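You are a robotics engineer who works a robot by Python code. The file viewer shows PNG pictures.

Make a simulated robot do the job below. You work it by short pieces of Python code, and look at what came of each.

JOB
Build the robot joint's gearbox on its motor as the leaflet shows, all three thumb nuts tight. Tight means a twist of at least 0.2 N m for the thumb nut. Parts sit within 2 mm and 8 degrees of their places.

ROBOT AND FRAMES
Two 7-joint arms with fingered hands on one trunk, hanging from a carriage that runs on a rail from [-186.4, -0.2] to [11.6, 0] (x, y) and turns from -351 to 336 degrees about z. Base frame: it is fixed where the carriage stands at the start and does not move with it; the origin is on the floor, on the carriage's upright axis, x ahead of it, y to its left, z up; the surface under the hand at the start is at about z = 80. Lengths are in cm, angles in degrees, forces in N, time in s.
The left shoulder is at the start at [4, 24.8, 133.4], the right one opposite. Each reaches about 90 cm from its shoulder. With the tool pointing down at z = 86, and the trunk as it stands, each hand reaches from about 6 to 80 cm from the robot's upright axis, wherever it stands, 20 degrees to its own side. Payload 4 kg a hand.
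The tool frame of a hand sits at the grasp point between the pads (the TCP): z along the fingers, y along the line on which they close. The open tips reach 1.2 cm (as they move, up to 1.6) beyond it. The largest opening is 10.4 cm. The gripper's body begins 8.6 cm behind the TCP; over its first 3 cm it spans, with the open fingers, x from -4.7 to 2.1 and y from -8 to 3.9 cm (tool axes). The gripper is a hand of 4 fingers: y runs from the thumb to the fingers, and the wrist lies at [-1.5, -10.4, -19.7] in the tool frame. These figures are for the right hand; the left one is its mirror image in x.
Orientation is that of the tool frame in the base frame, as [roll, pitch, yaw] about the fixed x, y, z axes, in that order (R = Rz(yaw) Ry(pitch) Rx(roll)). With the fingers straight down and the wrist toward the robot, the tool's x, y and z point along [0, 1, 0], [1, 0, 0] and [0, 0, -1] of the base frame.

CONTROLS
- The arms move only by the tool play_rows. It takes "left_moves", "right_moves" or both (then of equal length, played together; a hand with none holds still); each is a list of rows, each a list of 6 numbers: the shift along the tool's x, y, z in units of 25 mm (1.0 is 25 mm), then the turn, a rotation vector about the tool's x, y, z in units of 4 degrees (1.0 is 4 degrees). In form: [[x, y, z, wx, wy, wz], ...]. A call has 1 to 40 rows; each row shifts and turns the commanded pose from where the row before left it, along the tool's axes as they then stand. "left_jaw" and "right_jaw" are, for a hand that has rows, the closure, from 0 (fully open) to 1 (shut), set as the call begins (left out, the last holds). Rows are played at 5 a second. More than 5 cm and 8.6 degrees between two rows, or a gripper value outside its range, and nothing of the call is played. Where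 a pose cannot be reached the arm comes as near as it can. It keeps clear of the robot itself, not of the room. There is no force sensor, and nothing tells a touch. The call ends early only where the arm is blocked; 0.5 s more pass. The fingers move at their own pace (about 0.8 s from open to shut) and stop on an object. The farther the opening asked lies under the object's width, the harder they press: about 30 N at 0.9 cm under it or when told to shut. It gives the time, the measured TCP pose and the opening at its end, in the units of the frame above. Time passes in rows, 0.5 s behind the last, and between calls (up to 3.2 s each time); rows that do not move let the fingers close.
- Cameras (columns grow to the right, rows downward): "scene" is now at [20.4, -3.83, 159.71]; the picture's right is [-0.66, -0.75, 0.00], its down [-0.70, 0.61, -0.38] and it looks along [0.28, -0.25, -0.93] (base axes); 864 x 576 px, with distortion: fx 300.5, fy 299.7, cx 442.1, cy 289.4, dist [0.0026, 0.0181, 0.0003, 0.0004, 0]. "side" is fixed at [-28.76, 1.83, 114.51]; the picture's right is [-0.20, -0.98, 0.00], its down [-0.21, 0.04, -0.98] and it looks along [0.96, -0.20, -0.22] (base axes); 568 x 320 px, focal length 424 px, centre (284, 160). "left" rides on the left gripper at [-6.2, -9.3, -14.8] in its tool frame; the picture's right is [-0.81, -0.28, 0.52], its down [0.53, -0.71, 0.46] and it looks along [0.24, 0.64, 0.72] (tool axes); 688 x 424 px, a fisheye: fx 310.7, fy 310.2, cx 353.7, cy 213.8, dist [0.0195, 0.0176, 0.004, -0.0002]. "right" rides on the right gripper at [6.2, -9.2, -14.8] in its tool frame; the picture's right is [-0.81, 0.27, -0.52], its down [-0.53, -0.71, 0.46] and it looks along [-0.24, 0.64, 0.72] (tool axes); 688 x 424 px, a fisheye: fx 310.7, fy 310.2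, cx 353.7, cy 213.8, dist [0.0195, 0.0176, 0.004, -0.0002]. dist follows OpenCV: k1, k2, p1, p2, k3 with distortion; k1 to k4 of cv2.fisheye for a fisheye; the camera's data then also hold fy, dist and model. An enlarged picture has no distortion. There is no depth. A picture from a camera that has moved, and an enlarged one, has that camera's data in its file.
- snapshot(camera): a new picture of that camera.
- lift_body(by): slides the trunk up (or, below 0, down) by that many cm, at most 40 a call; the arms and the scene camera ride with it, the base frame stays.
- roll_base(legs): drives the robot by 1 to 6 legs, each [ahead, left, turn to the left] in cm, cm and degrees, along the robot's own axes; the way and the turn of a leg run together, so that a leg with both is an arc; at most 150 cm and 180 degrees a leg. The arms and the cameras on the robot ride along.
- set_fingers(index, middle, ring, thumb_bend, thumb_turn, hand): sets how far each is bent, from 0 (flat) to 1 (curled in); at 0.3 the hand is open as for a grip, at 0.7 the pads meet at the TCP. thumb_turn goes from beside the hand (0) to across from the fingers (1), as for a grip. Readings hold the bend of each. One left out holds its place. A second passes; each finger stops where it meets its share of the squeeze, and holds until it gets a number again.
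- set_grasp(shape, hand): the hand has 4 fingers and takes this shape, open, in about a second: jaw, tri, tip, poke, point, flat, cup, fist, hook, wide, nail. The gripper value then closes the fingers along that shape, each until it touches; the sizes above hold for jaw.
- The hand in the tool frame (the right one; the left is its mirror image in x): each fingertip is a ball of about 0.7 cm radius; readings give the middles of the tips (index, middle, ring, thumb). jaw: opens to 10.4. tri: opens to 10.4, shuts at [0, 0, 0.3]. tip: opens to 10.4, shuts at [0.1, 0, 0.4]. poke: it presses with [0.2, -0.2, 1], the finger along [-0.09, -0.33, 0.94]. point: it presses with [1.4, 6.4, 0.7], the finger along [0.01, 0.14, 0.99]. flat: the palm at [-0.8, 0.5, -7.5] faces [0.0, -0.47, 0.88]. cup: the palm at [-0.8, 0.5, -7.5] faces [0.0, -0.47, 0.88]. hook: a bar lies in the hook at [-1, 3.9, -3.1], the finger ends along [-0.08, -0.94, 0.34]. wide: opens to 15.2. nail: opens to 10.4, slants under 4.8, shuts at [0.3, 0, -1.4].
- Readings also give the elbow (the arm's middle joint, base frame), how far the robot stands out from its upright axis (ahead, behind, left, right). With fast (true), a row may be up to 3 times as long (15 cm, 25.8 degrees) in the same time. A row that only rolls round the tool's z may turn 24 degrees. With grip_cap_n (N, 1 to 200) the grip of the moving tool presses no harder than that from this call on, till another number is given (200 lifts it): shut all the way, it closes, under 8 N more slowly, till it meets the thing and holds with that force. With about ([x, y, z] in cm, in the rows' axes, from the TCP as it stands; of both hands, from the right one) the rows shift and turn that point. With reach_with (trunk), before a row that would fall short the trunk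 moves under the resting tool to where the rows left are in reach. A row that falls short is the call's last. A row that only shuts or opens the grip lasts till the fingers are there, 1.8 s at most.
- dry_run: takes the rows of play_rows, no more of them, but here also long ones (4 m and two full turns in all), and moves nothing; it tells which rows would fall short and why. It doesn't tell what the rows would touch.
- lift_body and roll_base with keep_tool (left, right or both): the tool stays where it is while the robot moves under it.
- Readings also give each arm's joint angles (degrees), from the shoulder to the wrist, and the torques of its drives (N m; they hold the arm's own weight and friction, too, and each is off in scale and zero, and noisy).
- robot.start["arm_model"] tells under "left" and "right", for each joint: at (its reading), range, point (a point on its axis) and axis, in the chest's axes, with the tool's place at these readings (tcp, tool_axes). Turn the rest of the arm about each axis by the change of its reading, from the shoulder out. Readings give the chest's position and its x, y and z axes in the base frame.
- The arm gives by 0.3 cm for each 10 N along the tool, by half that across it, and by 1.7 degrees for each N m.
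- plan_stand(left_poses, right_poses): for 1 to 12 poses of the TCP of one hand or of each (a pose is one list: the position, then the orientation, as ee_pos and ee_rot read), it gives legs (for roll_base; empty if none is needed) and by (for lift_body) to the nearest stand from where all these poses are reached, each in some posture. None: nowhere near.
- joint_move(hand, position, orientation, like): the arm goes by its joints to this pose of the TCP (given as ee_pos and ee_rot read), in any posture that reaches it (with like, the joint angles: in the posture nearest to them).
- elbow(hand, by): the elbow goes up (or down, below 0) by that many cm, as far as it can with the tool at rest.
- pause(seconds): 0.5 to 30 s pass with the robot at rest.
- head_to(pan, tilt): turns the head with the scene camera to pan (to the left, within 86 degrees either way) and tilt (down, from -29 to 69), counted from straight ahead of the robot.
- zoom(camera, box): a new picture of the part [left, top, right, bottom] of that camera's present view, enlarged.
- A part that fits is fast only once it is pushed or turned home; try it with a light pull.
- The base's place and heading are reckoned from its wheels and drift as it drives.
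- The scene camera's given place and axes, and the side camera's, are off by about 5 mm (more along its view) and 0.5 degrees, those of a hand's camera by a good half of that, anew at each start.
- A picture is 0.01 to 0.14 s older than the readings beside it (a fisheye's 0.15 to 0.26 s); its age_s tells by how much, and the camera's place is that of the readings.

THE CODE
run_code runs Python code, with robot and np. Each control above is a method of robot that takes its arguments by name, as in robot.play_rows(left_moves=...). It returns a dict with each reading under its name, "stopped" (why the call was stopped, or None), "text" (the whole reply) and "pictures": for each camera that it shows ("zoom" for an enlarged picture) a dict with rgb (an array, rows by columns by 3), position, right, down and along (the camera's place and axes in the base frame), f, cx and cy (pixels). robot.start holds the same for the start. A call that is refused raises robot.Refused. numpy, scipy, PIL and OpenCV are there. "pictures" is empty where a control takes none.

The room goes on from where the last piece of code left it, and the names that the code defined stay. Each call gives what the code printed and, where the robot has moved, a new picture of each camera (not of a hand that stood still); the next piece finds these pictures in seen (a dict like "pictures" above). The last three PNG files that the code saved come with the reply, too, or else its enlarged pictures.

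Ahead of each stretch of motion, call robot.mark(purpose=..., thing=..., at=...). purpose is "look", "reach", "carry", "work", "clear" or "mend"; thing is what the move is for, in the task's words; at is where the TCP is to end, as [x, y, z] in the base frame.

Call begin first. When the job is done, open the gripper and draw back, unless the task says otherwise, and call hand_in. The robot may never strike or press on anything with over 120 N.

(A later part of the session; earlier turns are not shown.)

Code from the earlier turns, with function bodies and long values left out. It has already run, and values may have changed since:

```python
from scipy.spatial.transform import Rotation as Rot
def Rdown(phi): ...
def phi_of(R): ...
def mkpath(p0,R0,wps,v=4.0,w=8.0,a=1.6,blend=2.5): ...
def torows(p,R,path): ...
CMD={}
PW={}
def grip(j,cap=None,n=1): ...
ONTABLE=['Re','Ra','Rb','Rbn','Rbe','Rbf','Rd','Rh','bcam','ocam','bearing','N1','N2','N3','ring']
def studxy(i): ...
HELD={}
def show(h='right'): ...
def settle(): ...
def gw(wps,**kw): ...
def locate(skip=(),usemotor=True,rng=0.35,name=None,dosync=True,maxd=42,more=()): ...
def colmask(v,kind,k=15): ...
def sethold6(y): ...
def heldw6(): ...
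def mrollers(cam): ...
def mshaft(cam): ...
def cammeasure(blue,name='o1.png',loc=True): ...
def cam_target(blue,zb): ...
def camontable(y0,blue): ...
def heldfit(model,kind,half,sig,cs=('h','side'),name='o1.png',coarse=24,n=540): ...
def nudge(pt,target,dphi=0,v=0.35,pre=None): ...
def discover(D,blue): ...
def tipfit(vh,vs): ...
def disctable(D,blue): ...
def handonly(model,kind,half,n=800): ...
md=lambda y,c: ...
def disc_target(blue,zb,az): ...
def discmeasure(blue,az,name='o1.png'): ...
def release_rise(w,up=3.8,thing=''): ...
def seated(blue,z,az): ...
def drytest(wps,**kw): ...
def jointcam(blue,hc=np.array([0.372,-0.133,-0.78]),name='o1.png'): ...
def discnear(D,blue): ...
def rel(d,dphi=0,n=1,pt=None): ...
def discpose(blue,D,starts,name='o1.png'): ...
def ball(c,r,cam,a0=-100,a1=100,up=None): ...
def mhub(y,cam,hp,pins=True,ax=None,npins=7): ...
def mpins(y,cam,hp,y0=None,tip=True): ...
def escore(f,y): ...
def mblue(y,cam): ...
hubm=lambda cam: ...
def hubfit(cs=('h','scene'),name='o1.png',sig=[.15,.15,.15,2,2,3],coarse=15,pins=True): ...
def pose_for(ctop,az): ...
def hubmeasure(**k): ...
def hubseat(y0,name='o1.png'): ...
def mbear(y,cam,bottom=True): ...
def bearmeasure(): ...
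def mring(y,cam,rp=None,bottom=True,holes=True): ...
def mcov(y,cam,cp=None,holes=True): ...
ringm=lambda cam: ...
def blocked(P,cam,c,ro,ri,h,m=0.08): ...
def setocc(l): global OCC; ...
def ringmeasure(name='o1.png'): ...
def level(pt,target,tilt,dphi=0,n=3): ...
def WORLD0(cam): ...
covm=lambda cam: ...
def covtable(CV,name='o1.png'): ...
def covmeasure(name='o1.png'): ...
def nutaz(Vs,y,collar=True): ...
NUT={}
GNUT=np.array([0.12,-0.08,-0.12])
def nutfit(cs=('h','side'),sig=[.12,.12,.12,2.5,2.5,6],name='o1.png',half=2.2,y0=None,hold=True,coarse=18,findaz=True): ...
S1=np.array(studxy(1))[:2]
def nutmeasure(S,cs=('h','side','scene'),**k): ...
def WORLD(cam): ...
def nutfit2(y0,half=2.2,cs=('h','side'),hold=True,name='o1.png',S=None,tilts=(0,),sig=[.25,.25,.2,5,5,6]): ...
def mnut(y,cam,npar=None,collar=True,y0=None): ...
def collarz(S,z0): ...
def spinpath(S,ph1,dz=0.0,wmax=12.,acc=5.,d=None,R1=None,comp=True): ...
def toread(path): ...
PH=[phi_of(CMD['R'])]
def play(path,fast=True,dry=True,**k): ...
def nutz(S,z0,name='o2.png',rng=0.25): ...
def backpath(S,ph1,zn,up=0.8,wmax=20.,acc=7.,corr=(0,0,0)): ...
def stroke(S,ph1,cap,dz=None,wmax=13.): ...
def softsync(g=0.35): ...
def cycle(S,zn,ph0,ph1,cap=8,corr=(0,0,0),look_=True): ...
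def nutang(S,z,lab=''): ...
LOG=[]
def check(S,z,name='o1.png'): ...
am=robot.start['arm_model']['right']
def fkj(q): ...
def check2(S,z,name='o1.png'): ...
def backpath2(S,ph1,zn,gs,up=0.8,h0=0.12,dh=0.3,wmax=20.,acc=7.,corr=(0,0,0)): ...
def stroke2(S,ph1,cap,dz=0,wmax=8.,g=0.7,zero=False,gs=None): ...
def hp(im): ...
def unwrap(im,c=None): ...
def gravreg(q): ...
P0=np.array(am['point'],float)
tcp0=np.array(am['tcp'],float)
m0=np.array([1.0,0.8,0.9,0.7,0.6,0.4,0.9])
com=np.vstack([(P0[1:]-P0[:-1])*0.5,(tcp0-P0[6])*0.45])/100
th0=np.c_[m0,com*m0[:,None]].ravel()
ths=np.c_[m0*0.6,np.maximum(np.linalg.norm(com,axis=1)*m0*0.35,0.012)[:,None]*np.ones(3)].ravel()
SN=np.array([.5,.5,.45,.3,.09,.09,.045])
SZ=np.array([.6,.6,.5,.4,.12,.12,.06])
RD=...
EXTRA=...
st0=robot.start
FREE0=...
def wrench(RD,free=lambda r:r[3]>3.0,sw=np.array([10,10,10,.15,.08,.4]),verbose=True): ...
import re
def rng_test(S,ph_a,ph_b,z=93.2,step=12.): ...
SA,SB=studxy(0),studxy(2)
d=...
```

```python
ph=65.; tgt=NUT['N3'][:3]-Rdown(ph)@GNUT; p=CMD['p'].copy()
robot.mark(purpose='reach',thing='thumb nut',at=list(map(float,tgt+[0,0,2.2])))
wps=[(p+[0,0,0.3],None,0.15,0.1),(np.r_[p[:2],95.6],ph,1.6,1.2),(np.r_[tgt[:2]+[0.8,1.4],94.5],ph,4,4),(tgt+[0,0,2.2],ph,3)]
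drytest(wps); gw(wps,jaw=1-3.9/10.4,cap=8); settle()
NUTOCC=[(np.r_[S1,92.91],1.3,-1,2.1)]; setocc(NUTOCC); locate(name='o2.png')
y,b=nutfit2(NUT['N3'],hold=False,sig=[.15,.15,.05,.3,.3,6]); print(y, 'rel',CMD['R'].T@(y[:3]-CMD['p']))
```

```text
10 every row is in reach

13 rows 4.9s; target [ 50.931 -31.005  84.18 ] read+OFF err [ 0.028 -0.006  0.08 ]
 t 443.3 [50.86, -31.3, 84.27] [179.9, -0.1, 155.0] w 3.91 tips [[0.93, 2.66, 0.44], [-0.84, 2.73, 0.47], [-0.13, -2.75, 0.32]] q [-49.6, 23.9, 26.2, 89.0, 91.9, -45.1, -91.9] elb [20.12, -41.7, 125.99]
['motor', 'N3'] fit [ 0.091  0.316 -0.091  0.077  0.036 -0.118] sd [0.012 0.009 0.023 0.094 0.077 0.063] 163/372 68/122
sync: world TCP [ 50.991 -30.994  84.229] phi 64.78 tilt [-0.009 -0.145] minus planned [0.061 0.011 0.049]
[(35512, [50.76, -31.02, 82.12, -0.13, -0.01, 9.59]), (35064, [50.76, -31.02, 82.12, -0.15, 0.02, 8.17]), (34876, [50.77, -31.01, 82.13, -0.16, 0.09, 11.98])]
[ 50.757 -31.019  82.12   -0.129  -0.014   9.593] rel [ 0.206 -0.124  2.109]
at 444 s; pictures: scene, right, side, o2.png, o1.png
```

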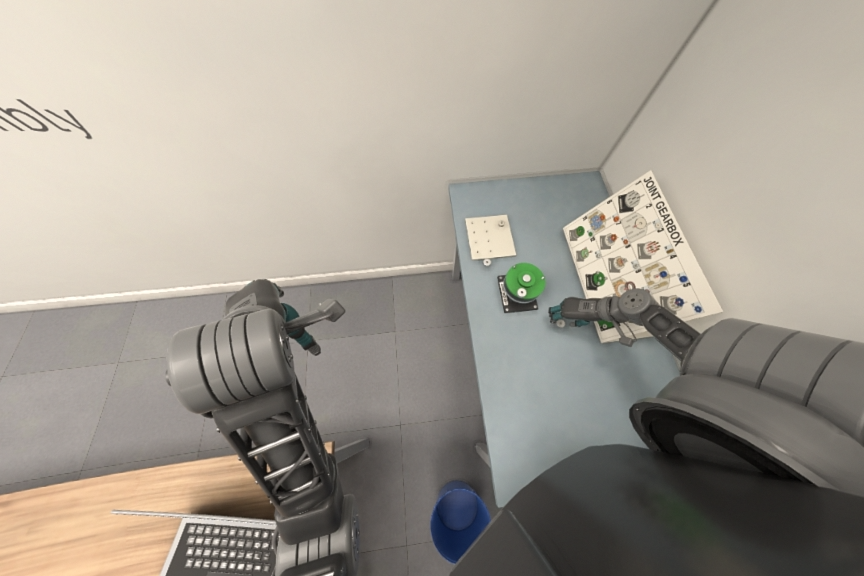

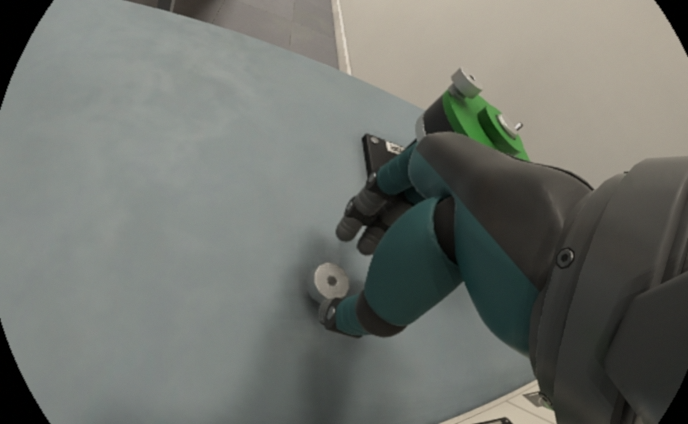

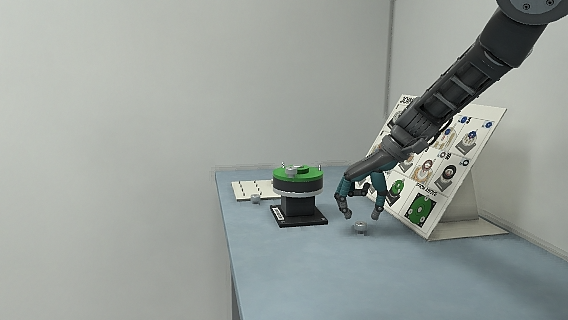

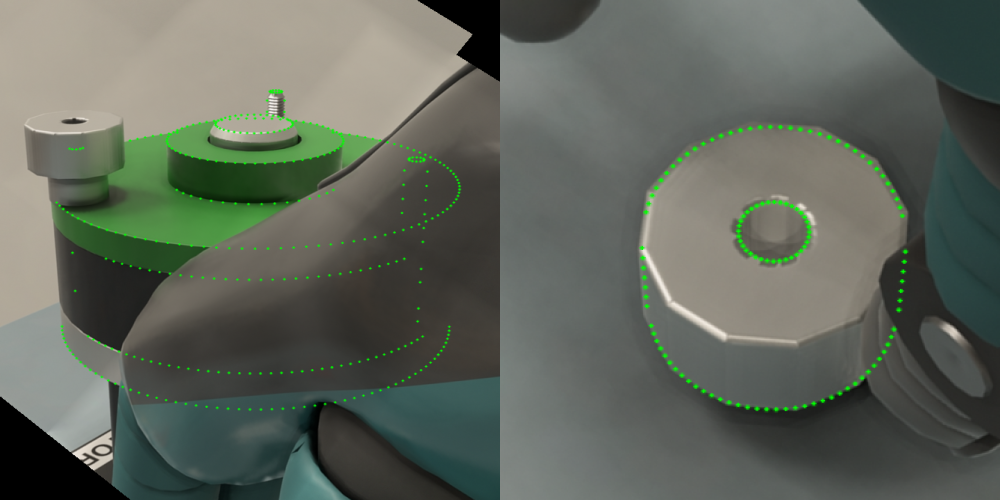

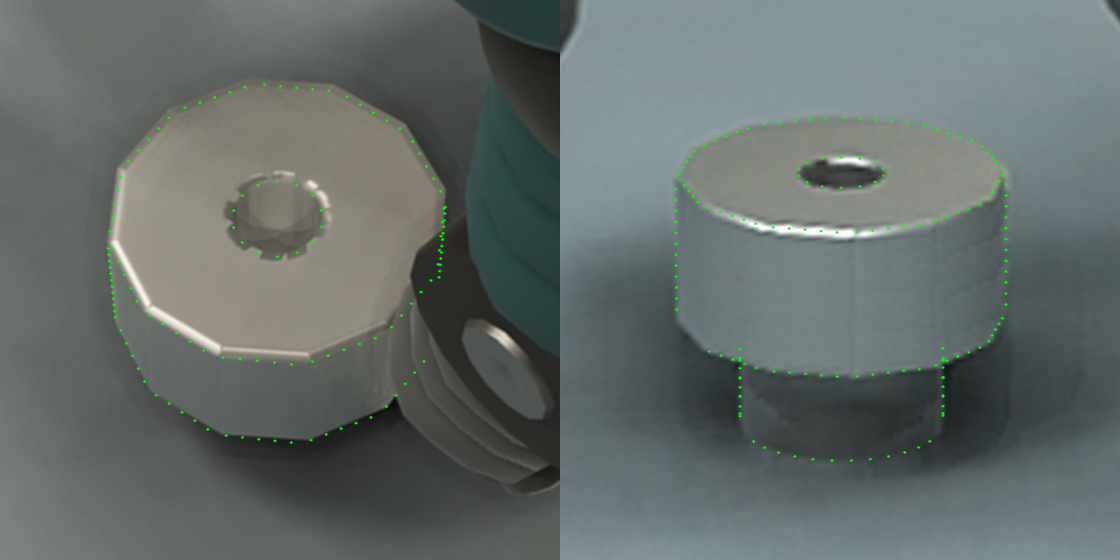

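```python
GNUT=np.array([0.02,-0.06,-0.12]); ph=phi_of(CMD['R']); tgt=np.r_[y[:2],82.11]-Rdown(ph)@GNUT
robot.mark(purpose='reach',thing='thumb nut',at=list(map(float,tgt)))
gw([(tgt,ph,0.8)]); grip(1,8); ONTABLE.remove('N3')
locate(); y2,b=nutfit2(y,sig=[.2,.2,.1,2,2,6])
def rng2(S,ph_p,ph_a,step=14.):
    p,R=CMD['p'].copy(),CMD['R'].copy(); wps=[(p+[0,0,3],None,1),(np.r_[p[:2]+[0.8,0.4],95.8],None,4,4),(np.r_[S,95.8],ph_p,3,1),(np.r_[S,93.3],ph_p,2)]
    path=mkpath(p,R,wps,v=8,w=16,a=8); n0=len(path); phs=list(np.arange(ph_p,ph_a,np.sign(ph_a-ph_p)*step))[1:]+[ph_a]
    path+=[(np.r_[S,93.2],Rdown(a)) for a in phs]; d=robot.dry_run(right_moves=torows(p,R,path)); t=d['text'].split('right fingertips')[0]; m=re.search(r'short: row (\d+)',t)
    print(ph_p,'to',ph_a,t[:260].replace('\n',' '),'| first bad phi',(phs[int(m.group(1))-1-n0] if m else None),n0)
rng2(SB,70,300); rng2(SB,70,-280)
```

```text
4 rows 1.2s; target [ 50.801 -30.973  81.99 ] read+OFF err [ 0.018 -0.009  0.031]
 t 445.0 [50.72, -31.27, 82.03] [-180.0, 0.2, 154.9] w 3.91 tips [[0.93, 2.66, 0.44], [-0.84, 2.73, 0.47], [-0.13, -2.75, 0.32]] q [-46.4, 23.1, 24.9, 84.3, 92.4, -45.0, -95.4] elb [20.88, -40.8, 124.92]
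 t 446.4 [50.71, -31.29, 82.05] [-180.0, 0.2, 154.9] w 1.66 tips [[0.84, 1.38, 0.4], [-0.81, 1.69, 0.38], [0.02, -1.82, 0.3]] q [-46.5, 23.1, 24.9, 84.3, 92.4, -45.0, -95.4] elb [20.88, -40.8, 124.92]
['motor'] fit [ 0.068  0.196  0.001  0.054  0.016 -0.011] sd [0.041 0.038 0.022 0.079 0.072 0.131] 225/372
sync: world TCP [ 50.778 -31.094  82.051] phi 64.89 tilt [-0.03  -0.165] minus planned [-0.023 -0.12   0.061]
[(30883, [50.75, -31.24, 82.11, 0.07, -0.48, -5.1]), (29356, [50.78, -31.27, 82.11, 0.54, -0.55, 6.06]), (28924, [50.73, -31.27, 82.11, -0.59, -0.01, 13.98])]
in tool [-0.04  -0.142 -0.057] [ 0.004 -0.004 -1.   ] az -70.0
70 to 300 right hand would fall short: row 22, 23, 24, 25, 26, 27 (row 22: joint 7 at its end (1 is at the shoulder); short by 0.0 cm and 6.0 degrees; another posture of the arm reaches the last pose; with reach_with the robot looks for a place from which the rows are i | first bad phi 238.0 10
70 to -280 right hand would fall short: row 33, 34, 35 (row 33: joint 7 at its end (1 is at the shoulder); short by 0.2 cm and 9.0 degrees; another posture of the arm reaches the last pose; with reach_with the robot looks for a place from which the rows are in reach)  | first bad phi -252.0 10
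at 446 s; pictures: scene, right, side, o1.png
```

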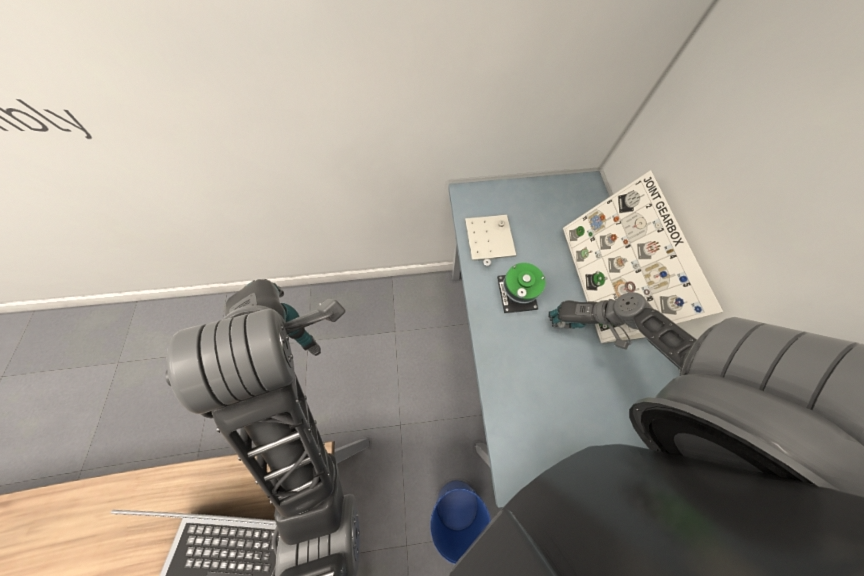

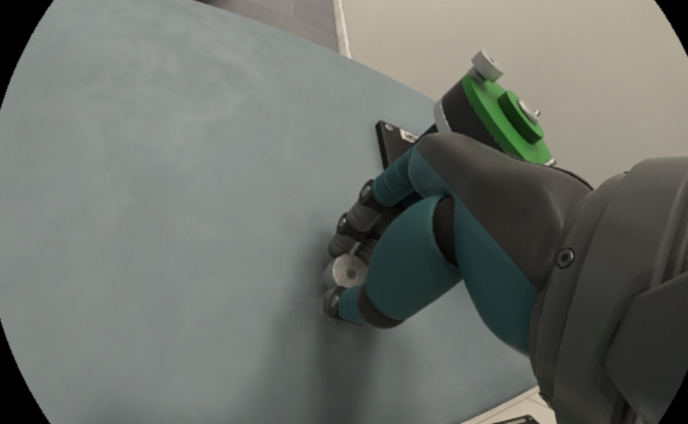

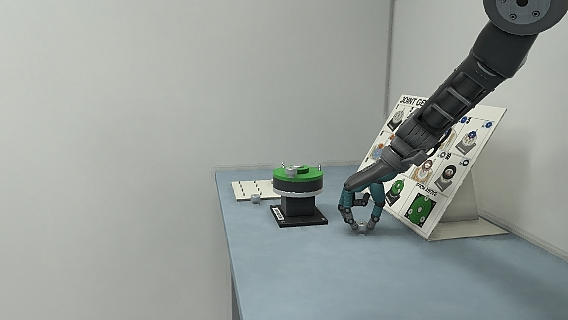

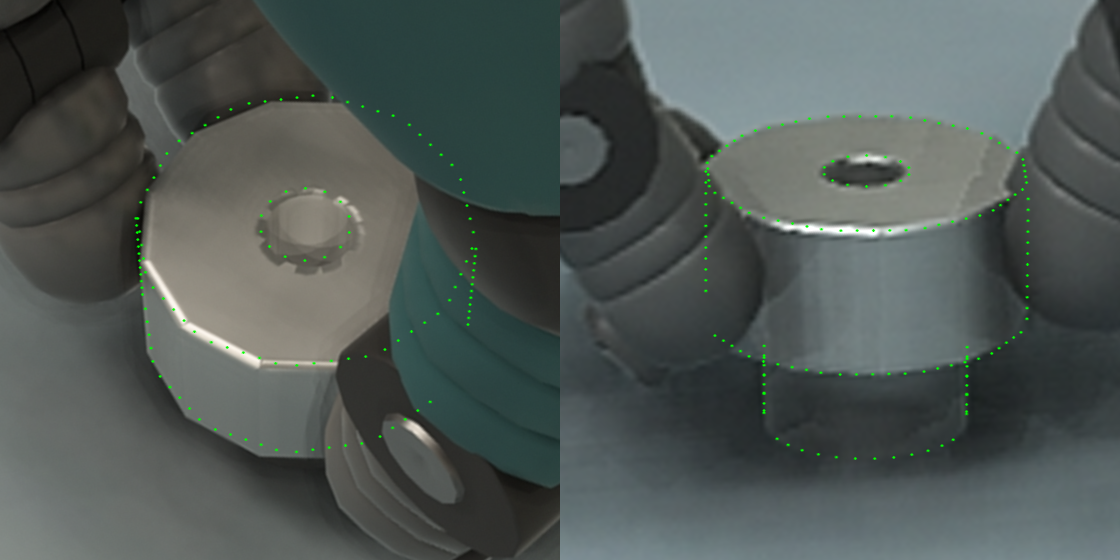

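```python
ph=58.; HELD['c']=np.array([-0.08,-0.1,-0.08]); HELD['ax']=np.array([0,0,-1.])
pt,Rt=pose_for(np.r_[SB,92.2+0.45+2.11],HELD['az']+ph); p=CMD['p'].copy()
robot.mark(purpose='carry',thing='thumb nut',at=list(map(float,pt)))
wps=[(p+[0,0,1.5],None,0.8,0.5),(np.r_[p[:2]+[1.2,0.6],95.9],None,3.5,4),(np.r_[pt[:2],95.7],Rt,2.5,0.8),(pt,Rt,0.6)]
drytest(wps); gw(wps); settle()
setocc(NUTOCC+[(heldw6()[:3],1.3,-1,2.1)]); locate(name='o2.png'); y,b=nutfit2(heldw6(),S=SB,sig=[.25,.25,.2,1.5,1.5,6])
```

```text
11 every row is in reach

14 rows 3.3s; target [ 62.946 -25.159  94.68 ] read+OFF err [ 0.067  0.069 -0.111]
 t 449.7 [62.92, -25.35, 94.58] [-179.8, -0.3, 148.2] w 1.57 tips [[0.94, 1.24, 0.3], [-0.9, 1.61, 0.4], [-0.01, -1.73, 0.29]] q [-38.9, 27.1, 32.5, 101.7, 71.8, -55.9, -58.3] elb [25.27, -40.39, 123.61]
['motor'] fit [ 0.184  0.197  0.002  0.098 -0.048  0.014] sd [0.014 0.008 0.015 0.076 0.082 0.125] 289/346
sync: world TCP [ 63.094 -25.143  94.592] phi 58.21 tilt [0.086 0.312] minus planned [ 0.147  0.016 -0.088]
[(32626, [63.37, -25.44, 94.62, 1.47, 4.99, 5.98]), (32436, [63.36, -25.43, 94.62, 1.48, 5.02, 6.17]), (32207, [63.36, -25.44, 94.62, 1.51, 4.87, 5.28])]
in tool [-0.385 -0.106 -0.029] [-0.082  0.023 -0.996] az -52.2
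collar bottom [ 63.182 -25.382  92.518] offset [ 0.221 -0.095] top offset [ 0.405 -0.149] tilt [1.467 4.994]
at 450 s; pictures: scene, right, side, o2.png, o1.png
```

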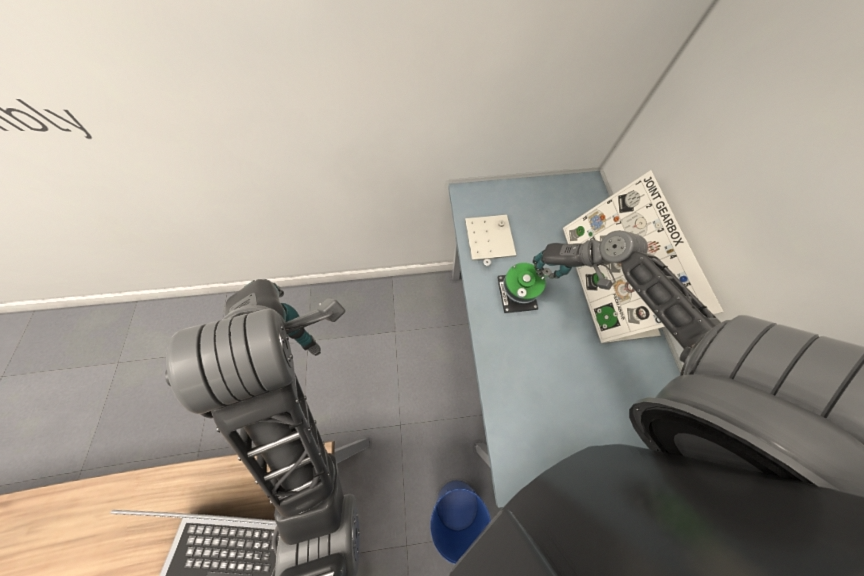

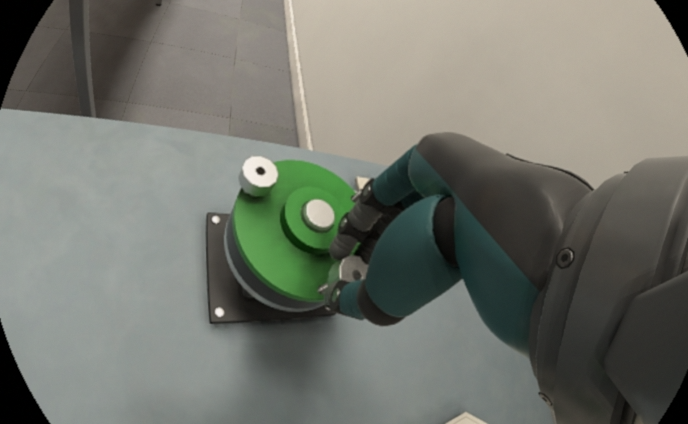

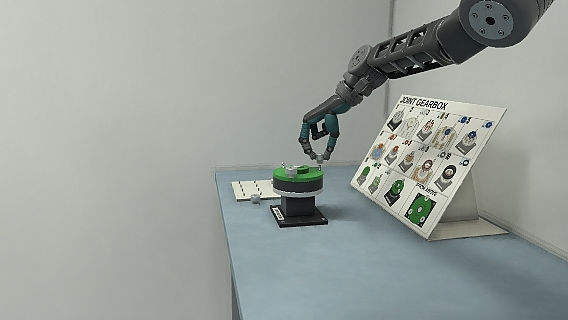

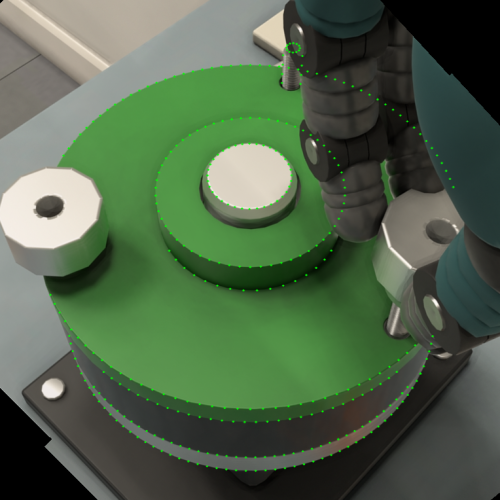

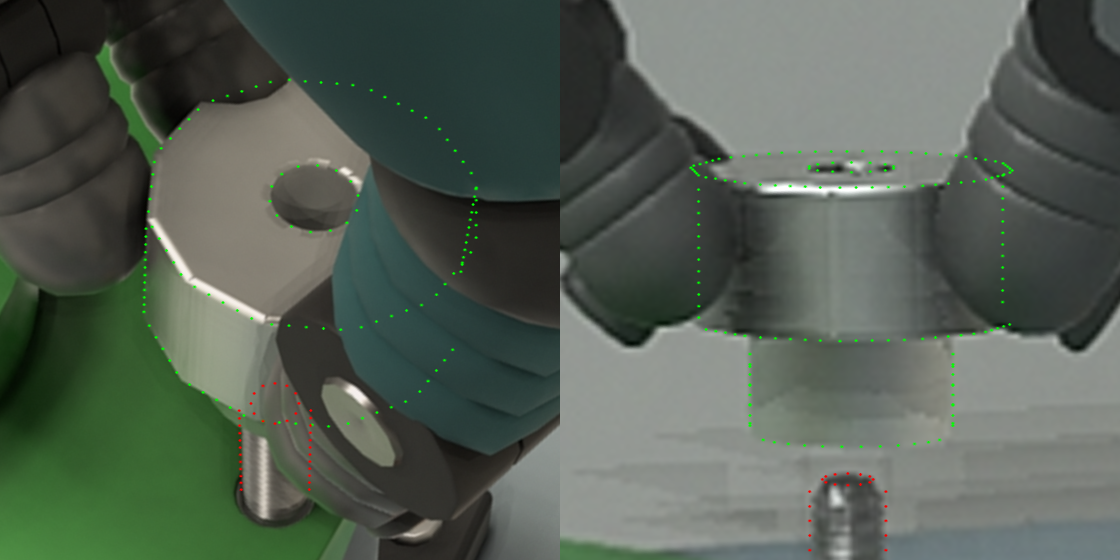

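```python
tg=b+0.9*(np.r_[SB,92.33]-b); level(b,tg,y[3:5],0,3); show()
setocc(NUTOCC+[(heldw6()[:3],1.3,-1,2.1)]); locate(); y,b=nutfit2(heldw6(),S=SB,sig=[.25,.25,.2,2,2,6])
```

```text
t 451.7 [62.54, -25.33, 94.43] [179.0, 4.8, 148.1] w 1.62 tips [[0.88, 1.21, 0.28], [-1.03, 1.58, 0.4], [-0.01, -1.73, 0.29]] q [-41.1, 23.9, 32.4, 104.8, 68.7, -51.1, -60.6] elb [22.93, -39.72, 123.45]
['motor'] fit [ 0.086  0.327 -0.066  0.117 -0.068  0.007] sd [0.014 0.008 0.015 0.075 0.079 0.132] 285/346
sync: world TCP [ 62.626 -25.003  94.364] phi 58.19 tilt [-1.567 -4.672] minus planned [-0.089  0.001 -0.036]
[(31952, [62.9, -25.33, 94.46, 0.13, -1.01, 11.82]), (31778, [62.91, -25.32, 94.45, -0.18, -1.1, 5.28]), (31415, [62.91, -25.32, 94.45, -0.29, -1.17, 4.76])]
in tool [-0.408 -0.129 -0.064] [-0.07   0.008 -0.998] az -46.4
collar bottom [ 62.935 -25.321  92.35 ] offset [-0.026 -0.035] top offset [-0.063 -0.039] tilt [ 0.133 -1.014]
at 452 s; pictures: scene, right, side, o1.png
```

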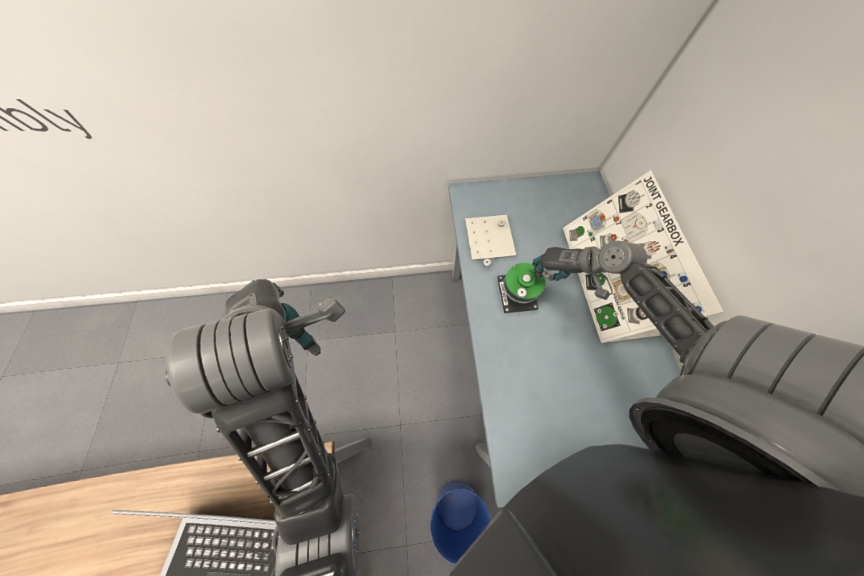

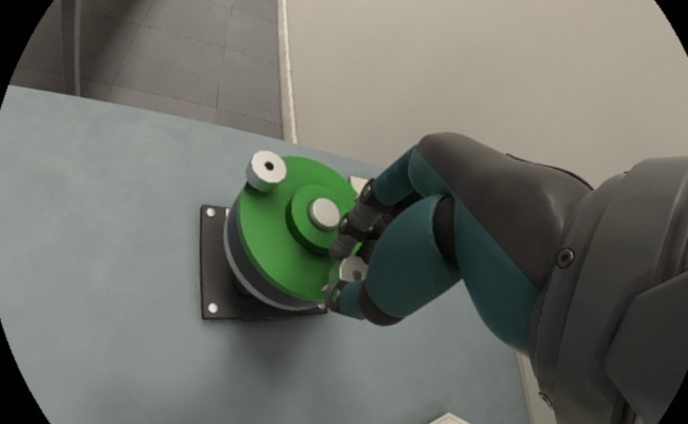

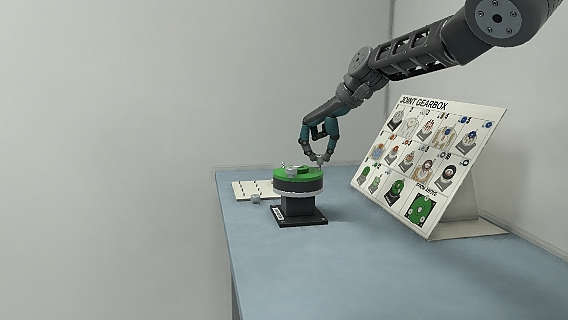

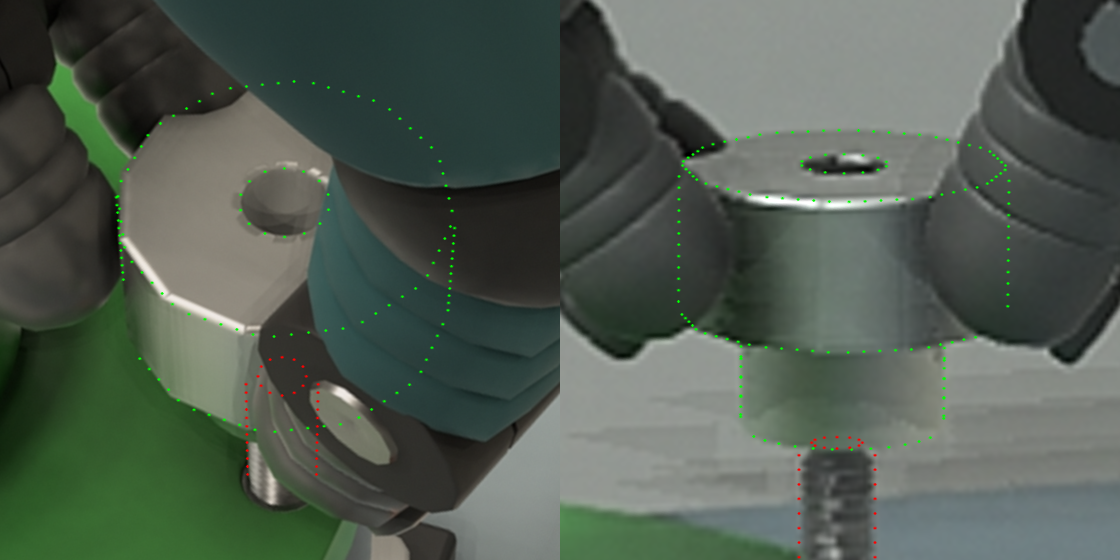

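```python
rel([0.02,0.025,-1.08],0,4); show()
setocc(NUTOCC+[(heldw6()[:3],1.3,-1,2.1)]); locate(); y,b=nutfit2(heldw6(),S=SB,sig=[.2,.2,.3,2,2,6]); zn=nutz(SB,y[2],name=None)
```

```text
t 453.4 [62.57, -25.3, 93.21] [179.1, 4.8, 148.1] w 1.56 tips [[0.89, 1.17, 0.33], [-0.84, 1.6, 0.37], [-0.08, -1.7, 0.29]] q [-40.1, 23.8, 31.4, 102.9, 68.8, -50.3, -61.8] elb [23.52, -39.43, 123.11]
['motor'] fit [ 0.069  0.335  0.047  0.175 -0.082  0.008] sd [0.014 0.007 0.014 0.076 0.079 0.145] 268/347
sync: world TCP [ 62.639 -24.965  93.257] phi 58.18 tilt [-1.595 -4.634] minus planned [-0.007  0.013 -0.027]
[(32321, [62.96, -25.29, 93.33, 0.25, -0.22, 36.72]), (32116, [62.95, -25.29, 93.33, 0.28, -0.21, 7.12]), (32022, [62.95, -25.29, 93.33, 0.29, -0.21, 7.29])]
in tool [-0.446 -0.108 -0.041] [-0.082  0.013 -0.997] az -21.5
collar bottom [ 62.964 -25.282  91.223] offset [0.003 0.004] top offset [-0.005 -0.005] tilt [ 0.247 -0.221]
nut top 93.322 gap 0.412 side 0.002
at 453 s; pictures: scene, right, side, o1.png
```

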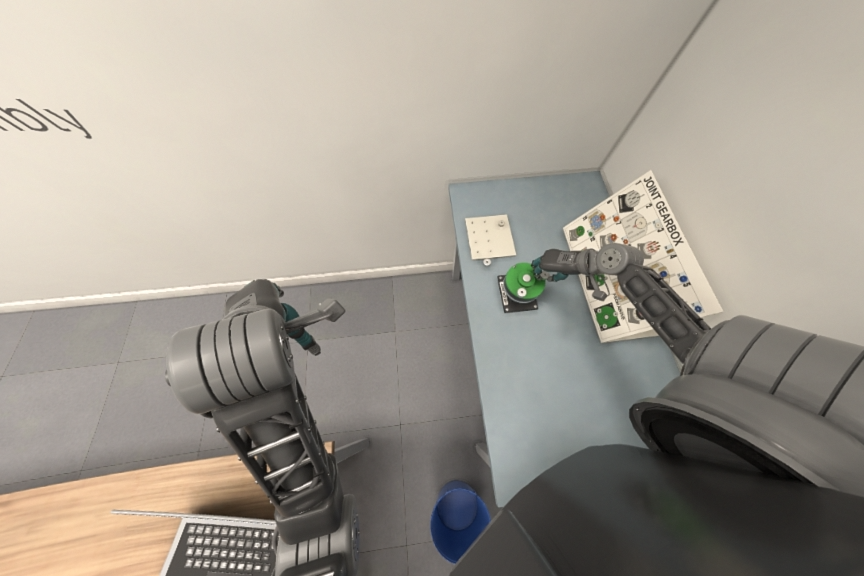

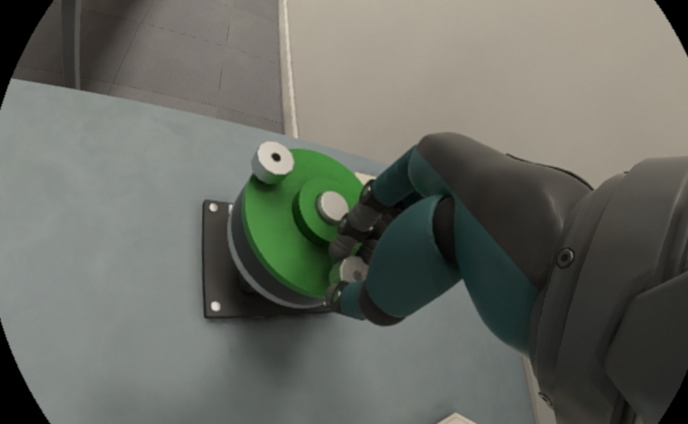

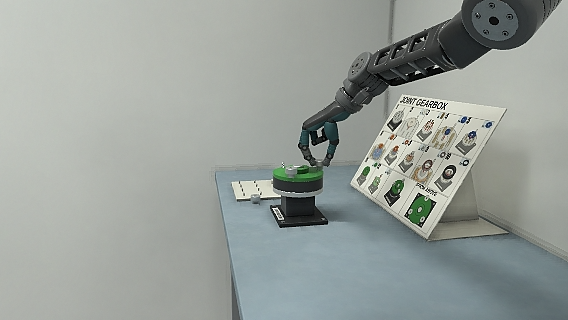

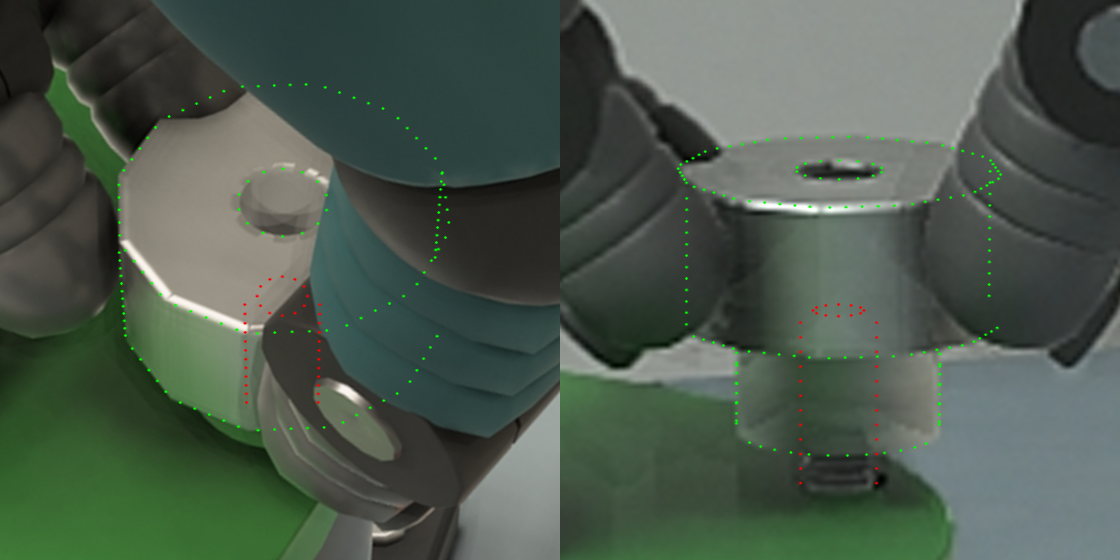

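```python
def spin2(S,ph1,zn0,gs,wmax=13.,acc=5.,nf=14,pitch=0.1):
    p0=CMD['p'].copy(); R0=CMD['R'].copy(); ph0=PH[0]; tot=ph1-ph0; n=int(np.ceil(abs(tot)/wmax+wmax/acc-1)); k=np.arange(n)+0.5
    w=np.minimum(np.minimum(k,n-k)*acc+acc*0.3,wmax); s=np.cumsum(w)/w.sum(); out=[]
    tl=Rot.from_matrix(Rdown(ph0).T@R0).as_rotvec(); e0=R0.T@(np.r_[S,zn0]-p0)
    for j,si in enumerate(s):
        f=max(0,1-(j+1)/min(nf,n)); R=Rdown(ph0+tot*si)@Rot.from_rotvec(tl*f).as_matrix(); e=gs+(e0-gs)*f
        out.append((np.r_[S,zn0+pitch*tot*si/360]-R@e,R))
    return out
PH[:]=[phi_of(CMD['R'])]
for a in (-200,-225):
    path=spin2(SB,a,zn,np.array([-0.1,-0.08,-0.12])); print(a,len(path),robot.dry_run(right_moves=toread(path))['text'].split('right fingertips')[0][:200])
robot.mark(purpose='work',thing='thumb nut',at=[float(SB[0]),float(SB[1]),93.15])
path=spin2(SB,-200,zn,np.array([-0.1,-0.08,-0.12])); PH.append(-200.); play(path); settle()
z=zn-0.07; setocc(NUTOCC+[(np.r_[SB,z],1.3,-1,2.1)]); locate(); zn=nutz(SB,z); print('nut in tool',CMD['R'].T@(np.r_[SB,zn]-CMD['p'])); softsync()
```

```text
-200 22 every row is in reach

-225 24 every row is in reach

22 rows 4.9s stopped None read+OFF err [0.021 0.065 0.08 ] phi 159.9
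 t 458.3 [63.01, -25.85, 93.22] [179.5, -0.2, -110.1] w 1.76 tips [[0.87, 1.17, 0.43], [-0.83, 1.49, 0.28], [-0.01, -1.88, 0.36]] q [37.7, -3.3, 84.3, 76.0, -51.8, -115.0, 158.4] elb [45.84, -7.58, 121.48]
['motor'] fit [-0.245  0.488 -0.076  0.186  0.159  0.083] sd [0.016 0.012 0.021 0.103 0.105 0.131] 185/352
sync: world TCP [ 62.765 -25.352  93.144] phi 159.88 tilt [0.11  0.826] minus planned [-0.087  0.001  0.013]
nut top 93.250 gap 0.340 side 0.005
nut in tool [-0.129 -0.161 -0.108]
at 459 s; pictures: scene, right, side, o2.png
```

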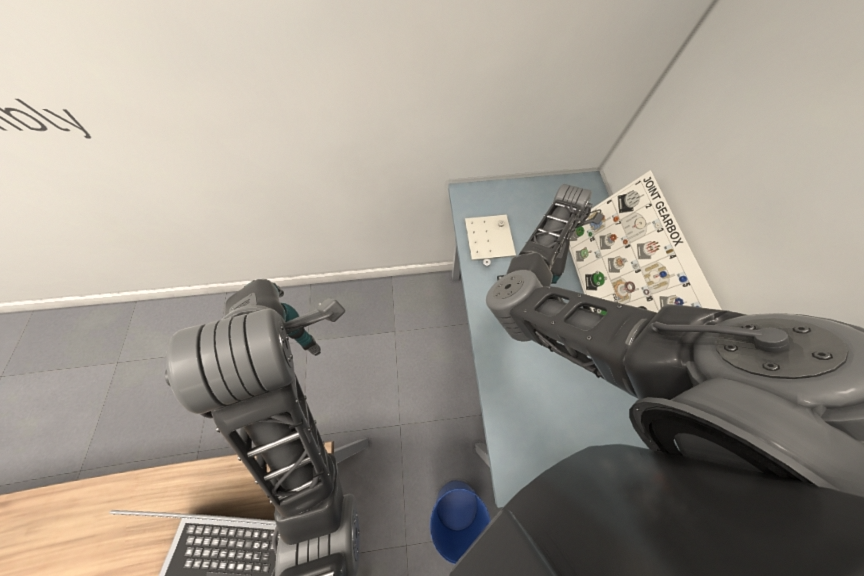

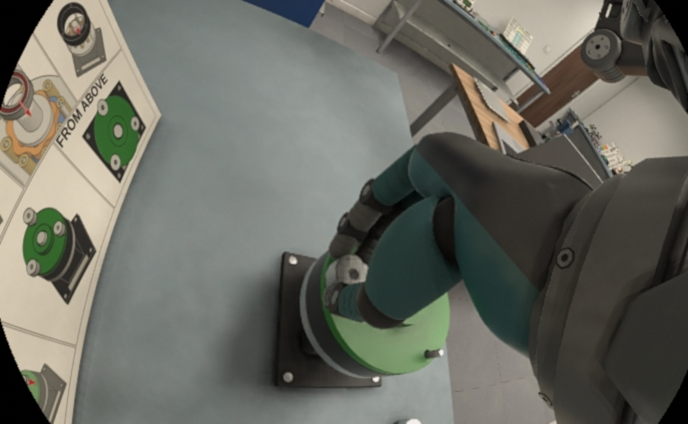

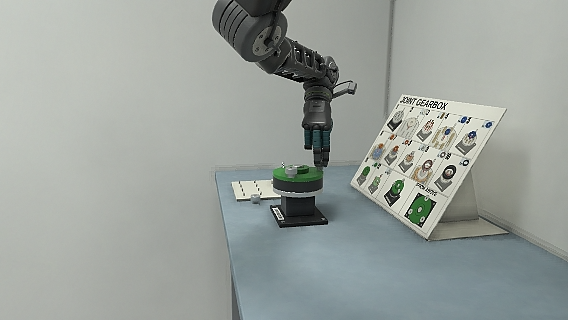

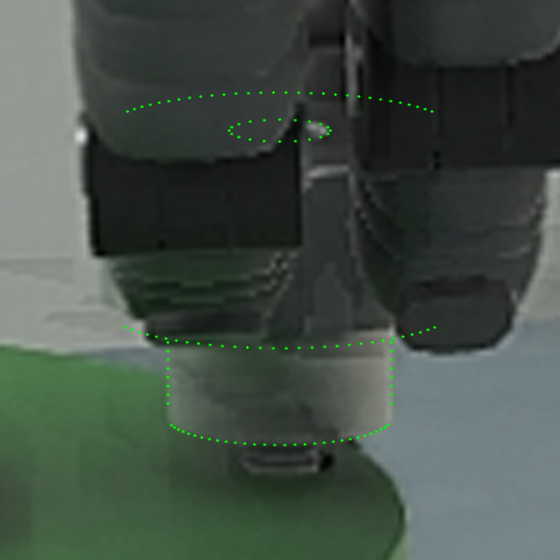

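```python
GF=np.array([-0.02,-0.06,-0.12])
def cycle2(S,zn,ph0,ph1,cap=8,corr=(0,0,0),up=0.9,h0=0.12,gs=GF):
    path=backpath2(S,ph0,zn,gs,up=up,h0=h0,corr=corr); PH.append(float(ph0)); play(path,right_jaw=1-3.7/10.4)
    settle(); setocc(NUTOCC+[(np.r_[S,zn],1.3,-1,2.1)]); locate(); e=CMD['R'].T@(np.r_[S,zn]-CMD['p']); print('nut in tool',e); softsync()
    if np.linalg.norm((e-gs)[:2])>0.35 or abs(e[2]-gs[2])>0.3: raise RuntimeError('off centre')
    return stroke3(S,zn,ph1,cap,gs)
def stroke3(S,zn,ph1,cap=8,gs=GF):
    ph0=PH[0]; path=[(CMD['p'].copy(),CMD['R'].copy())]+spin2(S,ph1,zn,gs,nf=6); PH.append(float(ph1)); play(path,right_jaw=1.0,grip_cap_n=cap); settle(); z=zn-0.1*(ph0-ph1)/360
    setocc(NUTOCC+[(np.r_[S,z],1.3,-1,2.1)]); locate(); z=nutz(S,z,rng=0.12); print('nut in tool',CMD['R'].T@(np.r_[S,z]-CMD['p'])); softsync(); return z
robot.mark(purpose='work',thing='thumb nut',at=[float(SB[0]),float(SB[1]),93.0])
zn=cycle2(SB,zn,220,-200)
```

```text
26 rows 6.1s stopped None read+OFF err [ 0.069 -0.025  0.12 ] phi -140.1
 t 464.9 [63.35, -25.81, 93.26] [179.8, -0.2, -50.1] w 3.7 tips [[0.85, 2.67, 0.38], [-0.87, 2.43, 0.43], [0.06, -2.66, 0.3]] q [6.4, 62.8, -36.9, 85.5, 66.6, -98.3, -172.3] elb [48.19, -38.64, 131.16]
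['motor'] fit [-0.289  0.428 -0.101  0.094  0.271  0.023] sd [0.013 0.007 0.015 0.086 0.085 0.129] 267/353
sync: world TCP [ 63.061 -25.352  93.169] phi -140.38 tilt [-0.06   0.144] minus planned [ 0.133 -0.011  0.04 ]
nut in tool [-0.114  0.035 -0.08 ]
35 rows 8.4s stopped None read+OFF err [-0.006  0.076  0.057] phi 160.0
 t 473.8 [63.03, -25.77, 93.08] [-180.0, 0.1, -110.0] w 1.69 tips [[0.91, 1.37, 0.44], [-0.88, 1.61, 0.45], [0.11, -1.81, 0.25]] q [37.3, -3.6, 83.8, 76.4, -50.9, -114.9, 158.5] elb [45.71, -7.4, 121.35]
['motor'] fit [-0.143  0.554  0.025  0.237  0.173  0.093] sd [0.016 0.011 0.021 0.099 0.104 0.136] 202/352
sync: world TCP [ 62.887 -25.226  93.095] phi 160.09 tilt [0.331 0.139] minus planned [-0.011  0.059  0.083]
nut top 93.140 gap 0.230 side 0.004
nut in tool [ 0.032 -0.09  -0.045]
at 474 s; pictures: scene, side, o2.png
```

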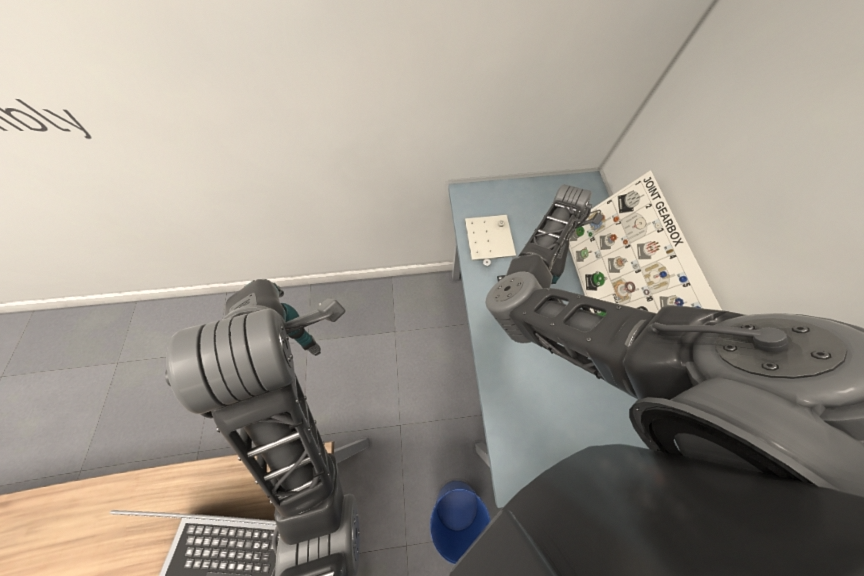

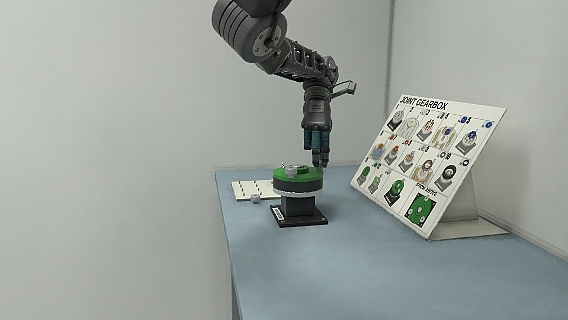

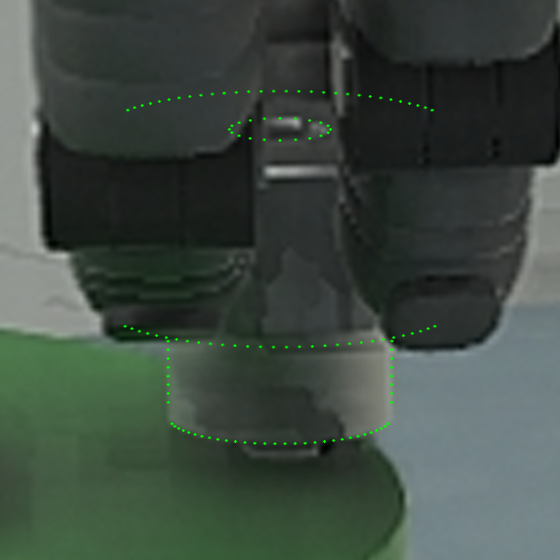

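```python
zn=cycle2(SB,zn,212,-200,corr=(-0.08,0,-0.03))
```

```text
26 rows 6.1s stopped None read+OFF err [0.195 0.147 0.169] phi -147.7
 t 480.4 [63.37, -25.66, 93.17] [-179.9, -0.2, -57.7] w 3.69 tips [[0.9, 2.56, 0.34], [-0.81, 2.52, 0.39], [0.08, -2.74, 0.31]] q [5.5, 62.8, -35.0, 83.9, 70.5, -97.6, -167.9] elb [48.17, -38.66, 131.03]
['motor'] fit [-0.43   0.273 -0.015  0.172  0.265  0.052] sd [0.014 0.007 0.015 0.083 0.085 0.13 ] 261/353
sync: world TCP [ 62.92  -25.387  93.145] phi -147.75 tilt [0.056 0.073] minus planned [ 0.08  -0.052  0.155]
nut in tool [-0.063 -0.088  0.005]
35 rows 8.5s stopped None read+OFF err [-0.075  0.106  0.054] phi 159.9
 t 489.4 [62.96, -25.74, 92.97] [-179.9, -0.1, -110.1] w 1.75 tips [[0.96, 1.18, 0.38], [-0.87, 1.6, 0.3], [0.06, -1.8, 0.35]] q [37.4, -3.7, 84.1, 76.6, -51.2, -114.8, 158.4] elb [45.88, -7.62, 121.24]
['motor'] fit [-0.149  0.507  0.071  0.231  0.104  0.078] sd [0.016 0.011 0.021 0.104 0.104 0.132] 180/352
sync: world TCP [ 62.811 -25.233  93.031] phi 159.98 tilt [0.043 0.173] minus planned [-0.087  0.051  0.126]
nut top 93.030 gap 0.120 side -0.002
nut in tool [-0.001 -0.159  0.001]
at 490 s; pictures: scene, side, o2.png
```

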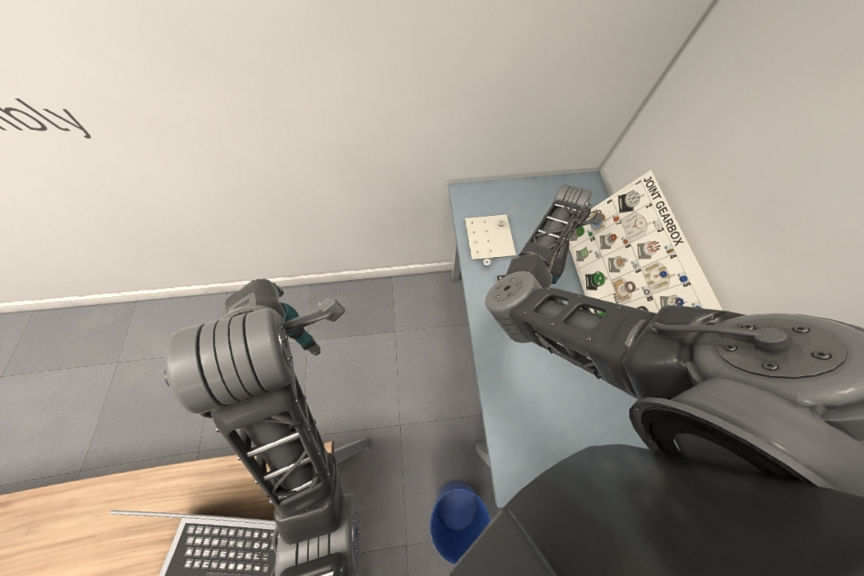

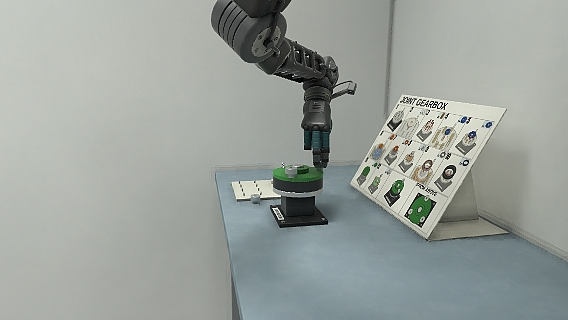

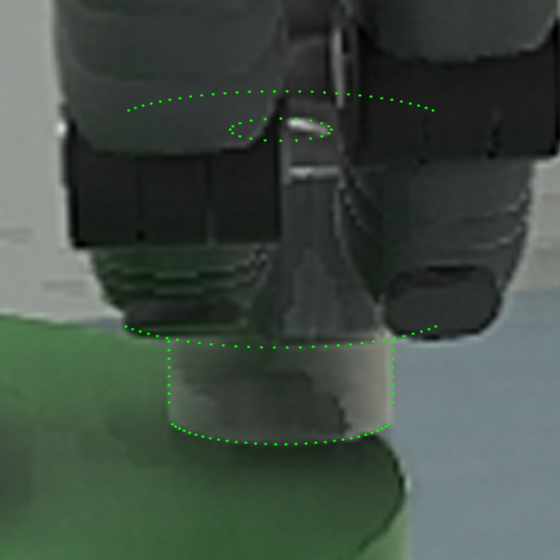

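```python
zn=cycle2(SB,zn,212,-190,cap=9,corr=(-0.03,0.03,-0.1))
```

```text
26 rows 6.1s stopped None read+OFF err [0.195 0.017 0.328] phi -147.9
 t 496.0 [63.42, -25.76, 93.15] [-179.6, -0.3, -57.9] w 3.58 tips [[0.91, 2.52, 0.42], [-0.94, 2.61, 0.39], [-0.05, -2.71, 0.28]] q [5.1, 62.8, -34.6, 84.2, 70.2, -97.5, -167.6] elb [47.88, -38.73, 130.82]
['motor'] fit [-0.429  0.422 -0.113  0.062  0.225  0.055] sd [0.014 0.007 0.015 0.083 0.085 0.137] 253/353
sync: world TCP [ 62.981 -25.348  93.037] phi -147.94 tilt [ 0.02  -0.273] minus planned [ 0.09  -0.043  0.227]
nut in tool [-0.063 -0.016  0.007]
34 rows 8.4s stopped None read+OFF err [ 0.031 -0.015  0.271] phi 169.9
 t 504.9 [63.11, -25.87, 93.08] [-179.8, -0.2, -100.1] w 1.41 tips [[0.83, 1.19, 0.41], [-0.8, 1.64, 0.56], [-0.01, -1.75, 0.36]] q [33.1, -4.5, 77.0, 76.7, -49.5, -115.7, 153.0] elb [44.13, -7.9, 120.2]
['motor'] fit [-0.256  0.592 -0.041  0.279  0.23   0.07 ] sd [0.015 0.01  0.019 0.094 0.096 0.132] 210/355
sync: world TCP [ 62.854 -25.268  93.029] phi 169.97 tilt [0.065 0.167] minus planned [-0.045  0.027  0.231]
nut top 92.924 gap 0.014 side -0.001
nut in tool [-0.001 -0.109  0.105]
at 505 s; pictures: scene, right, side, o2.png
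```

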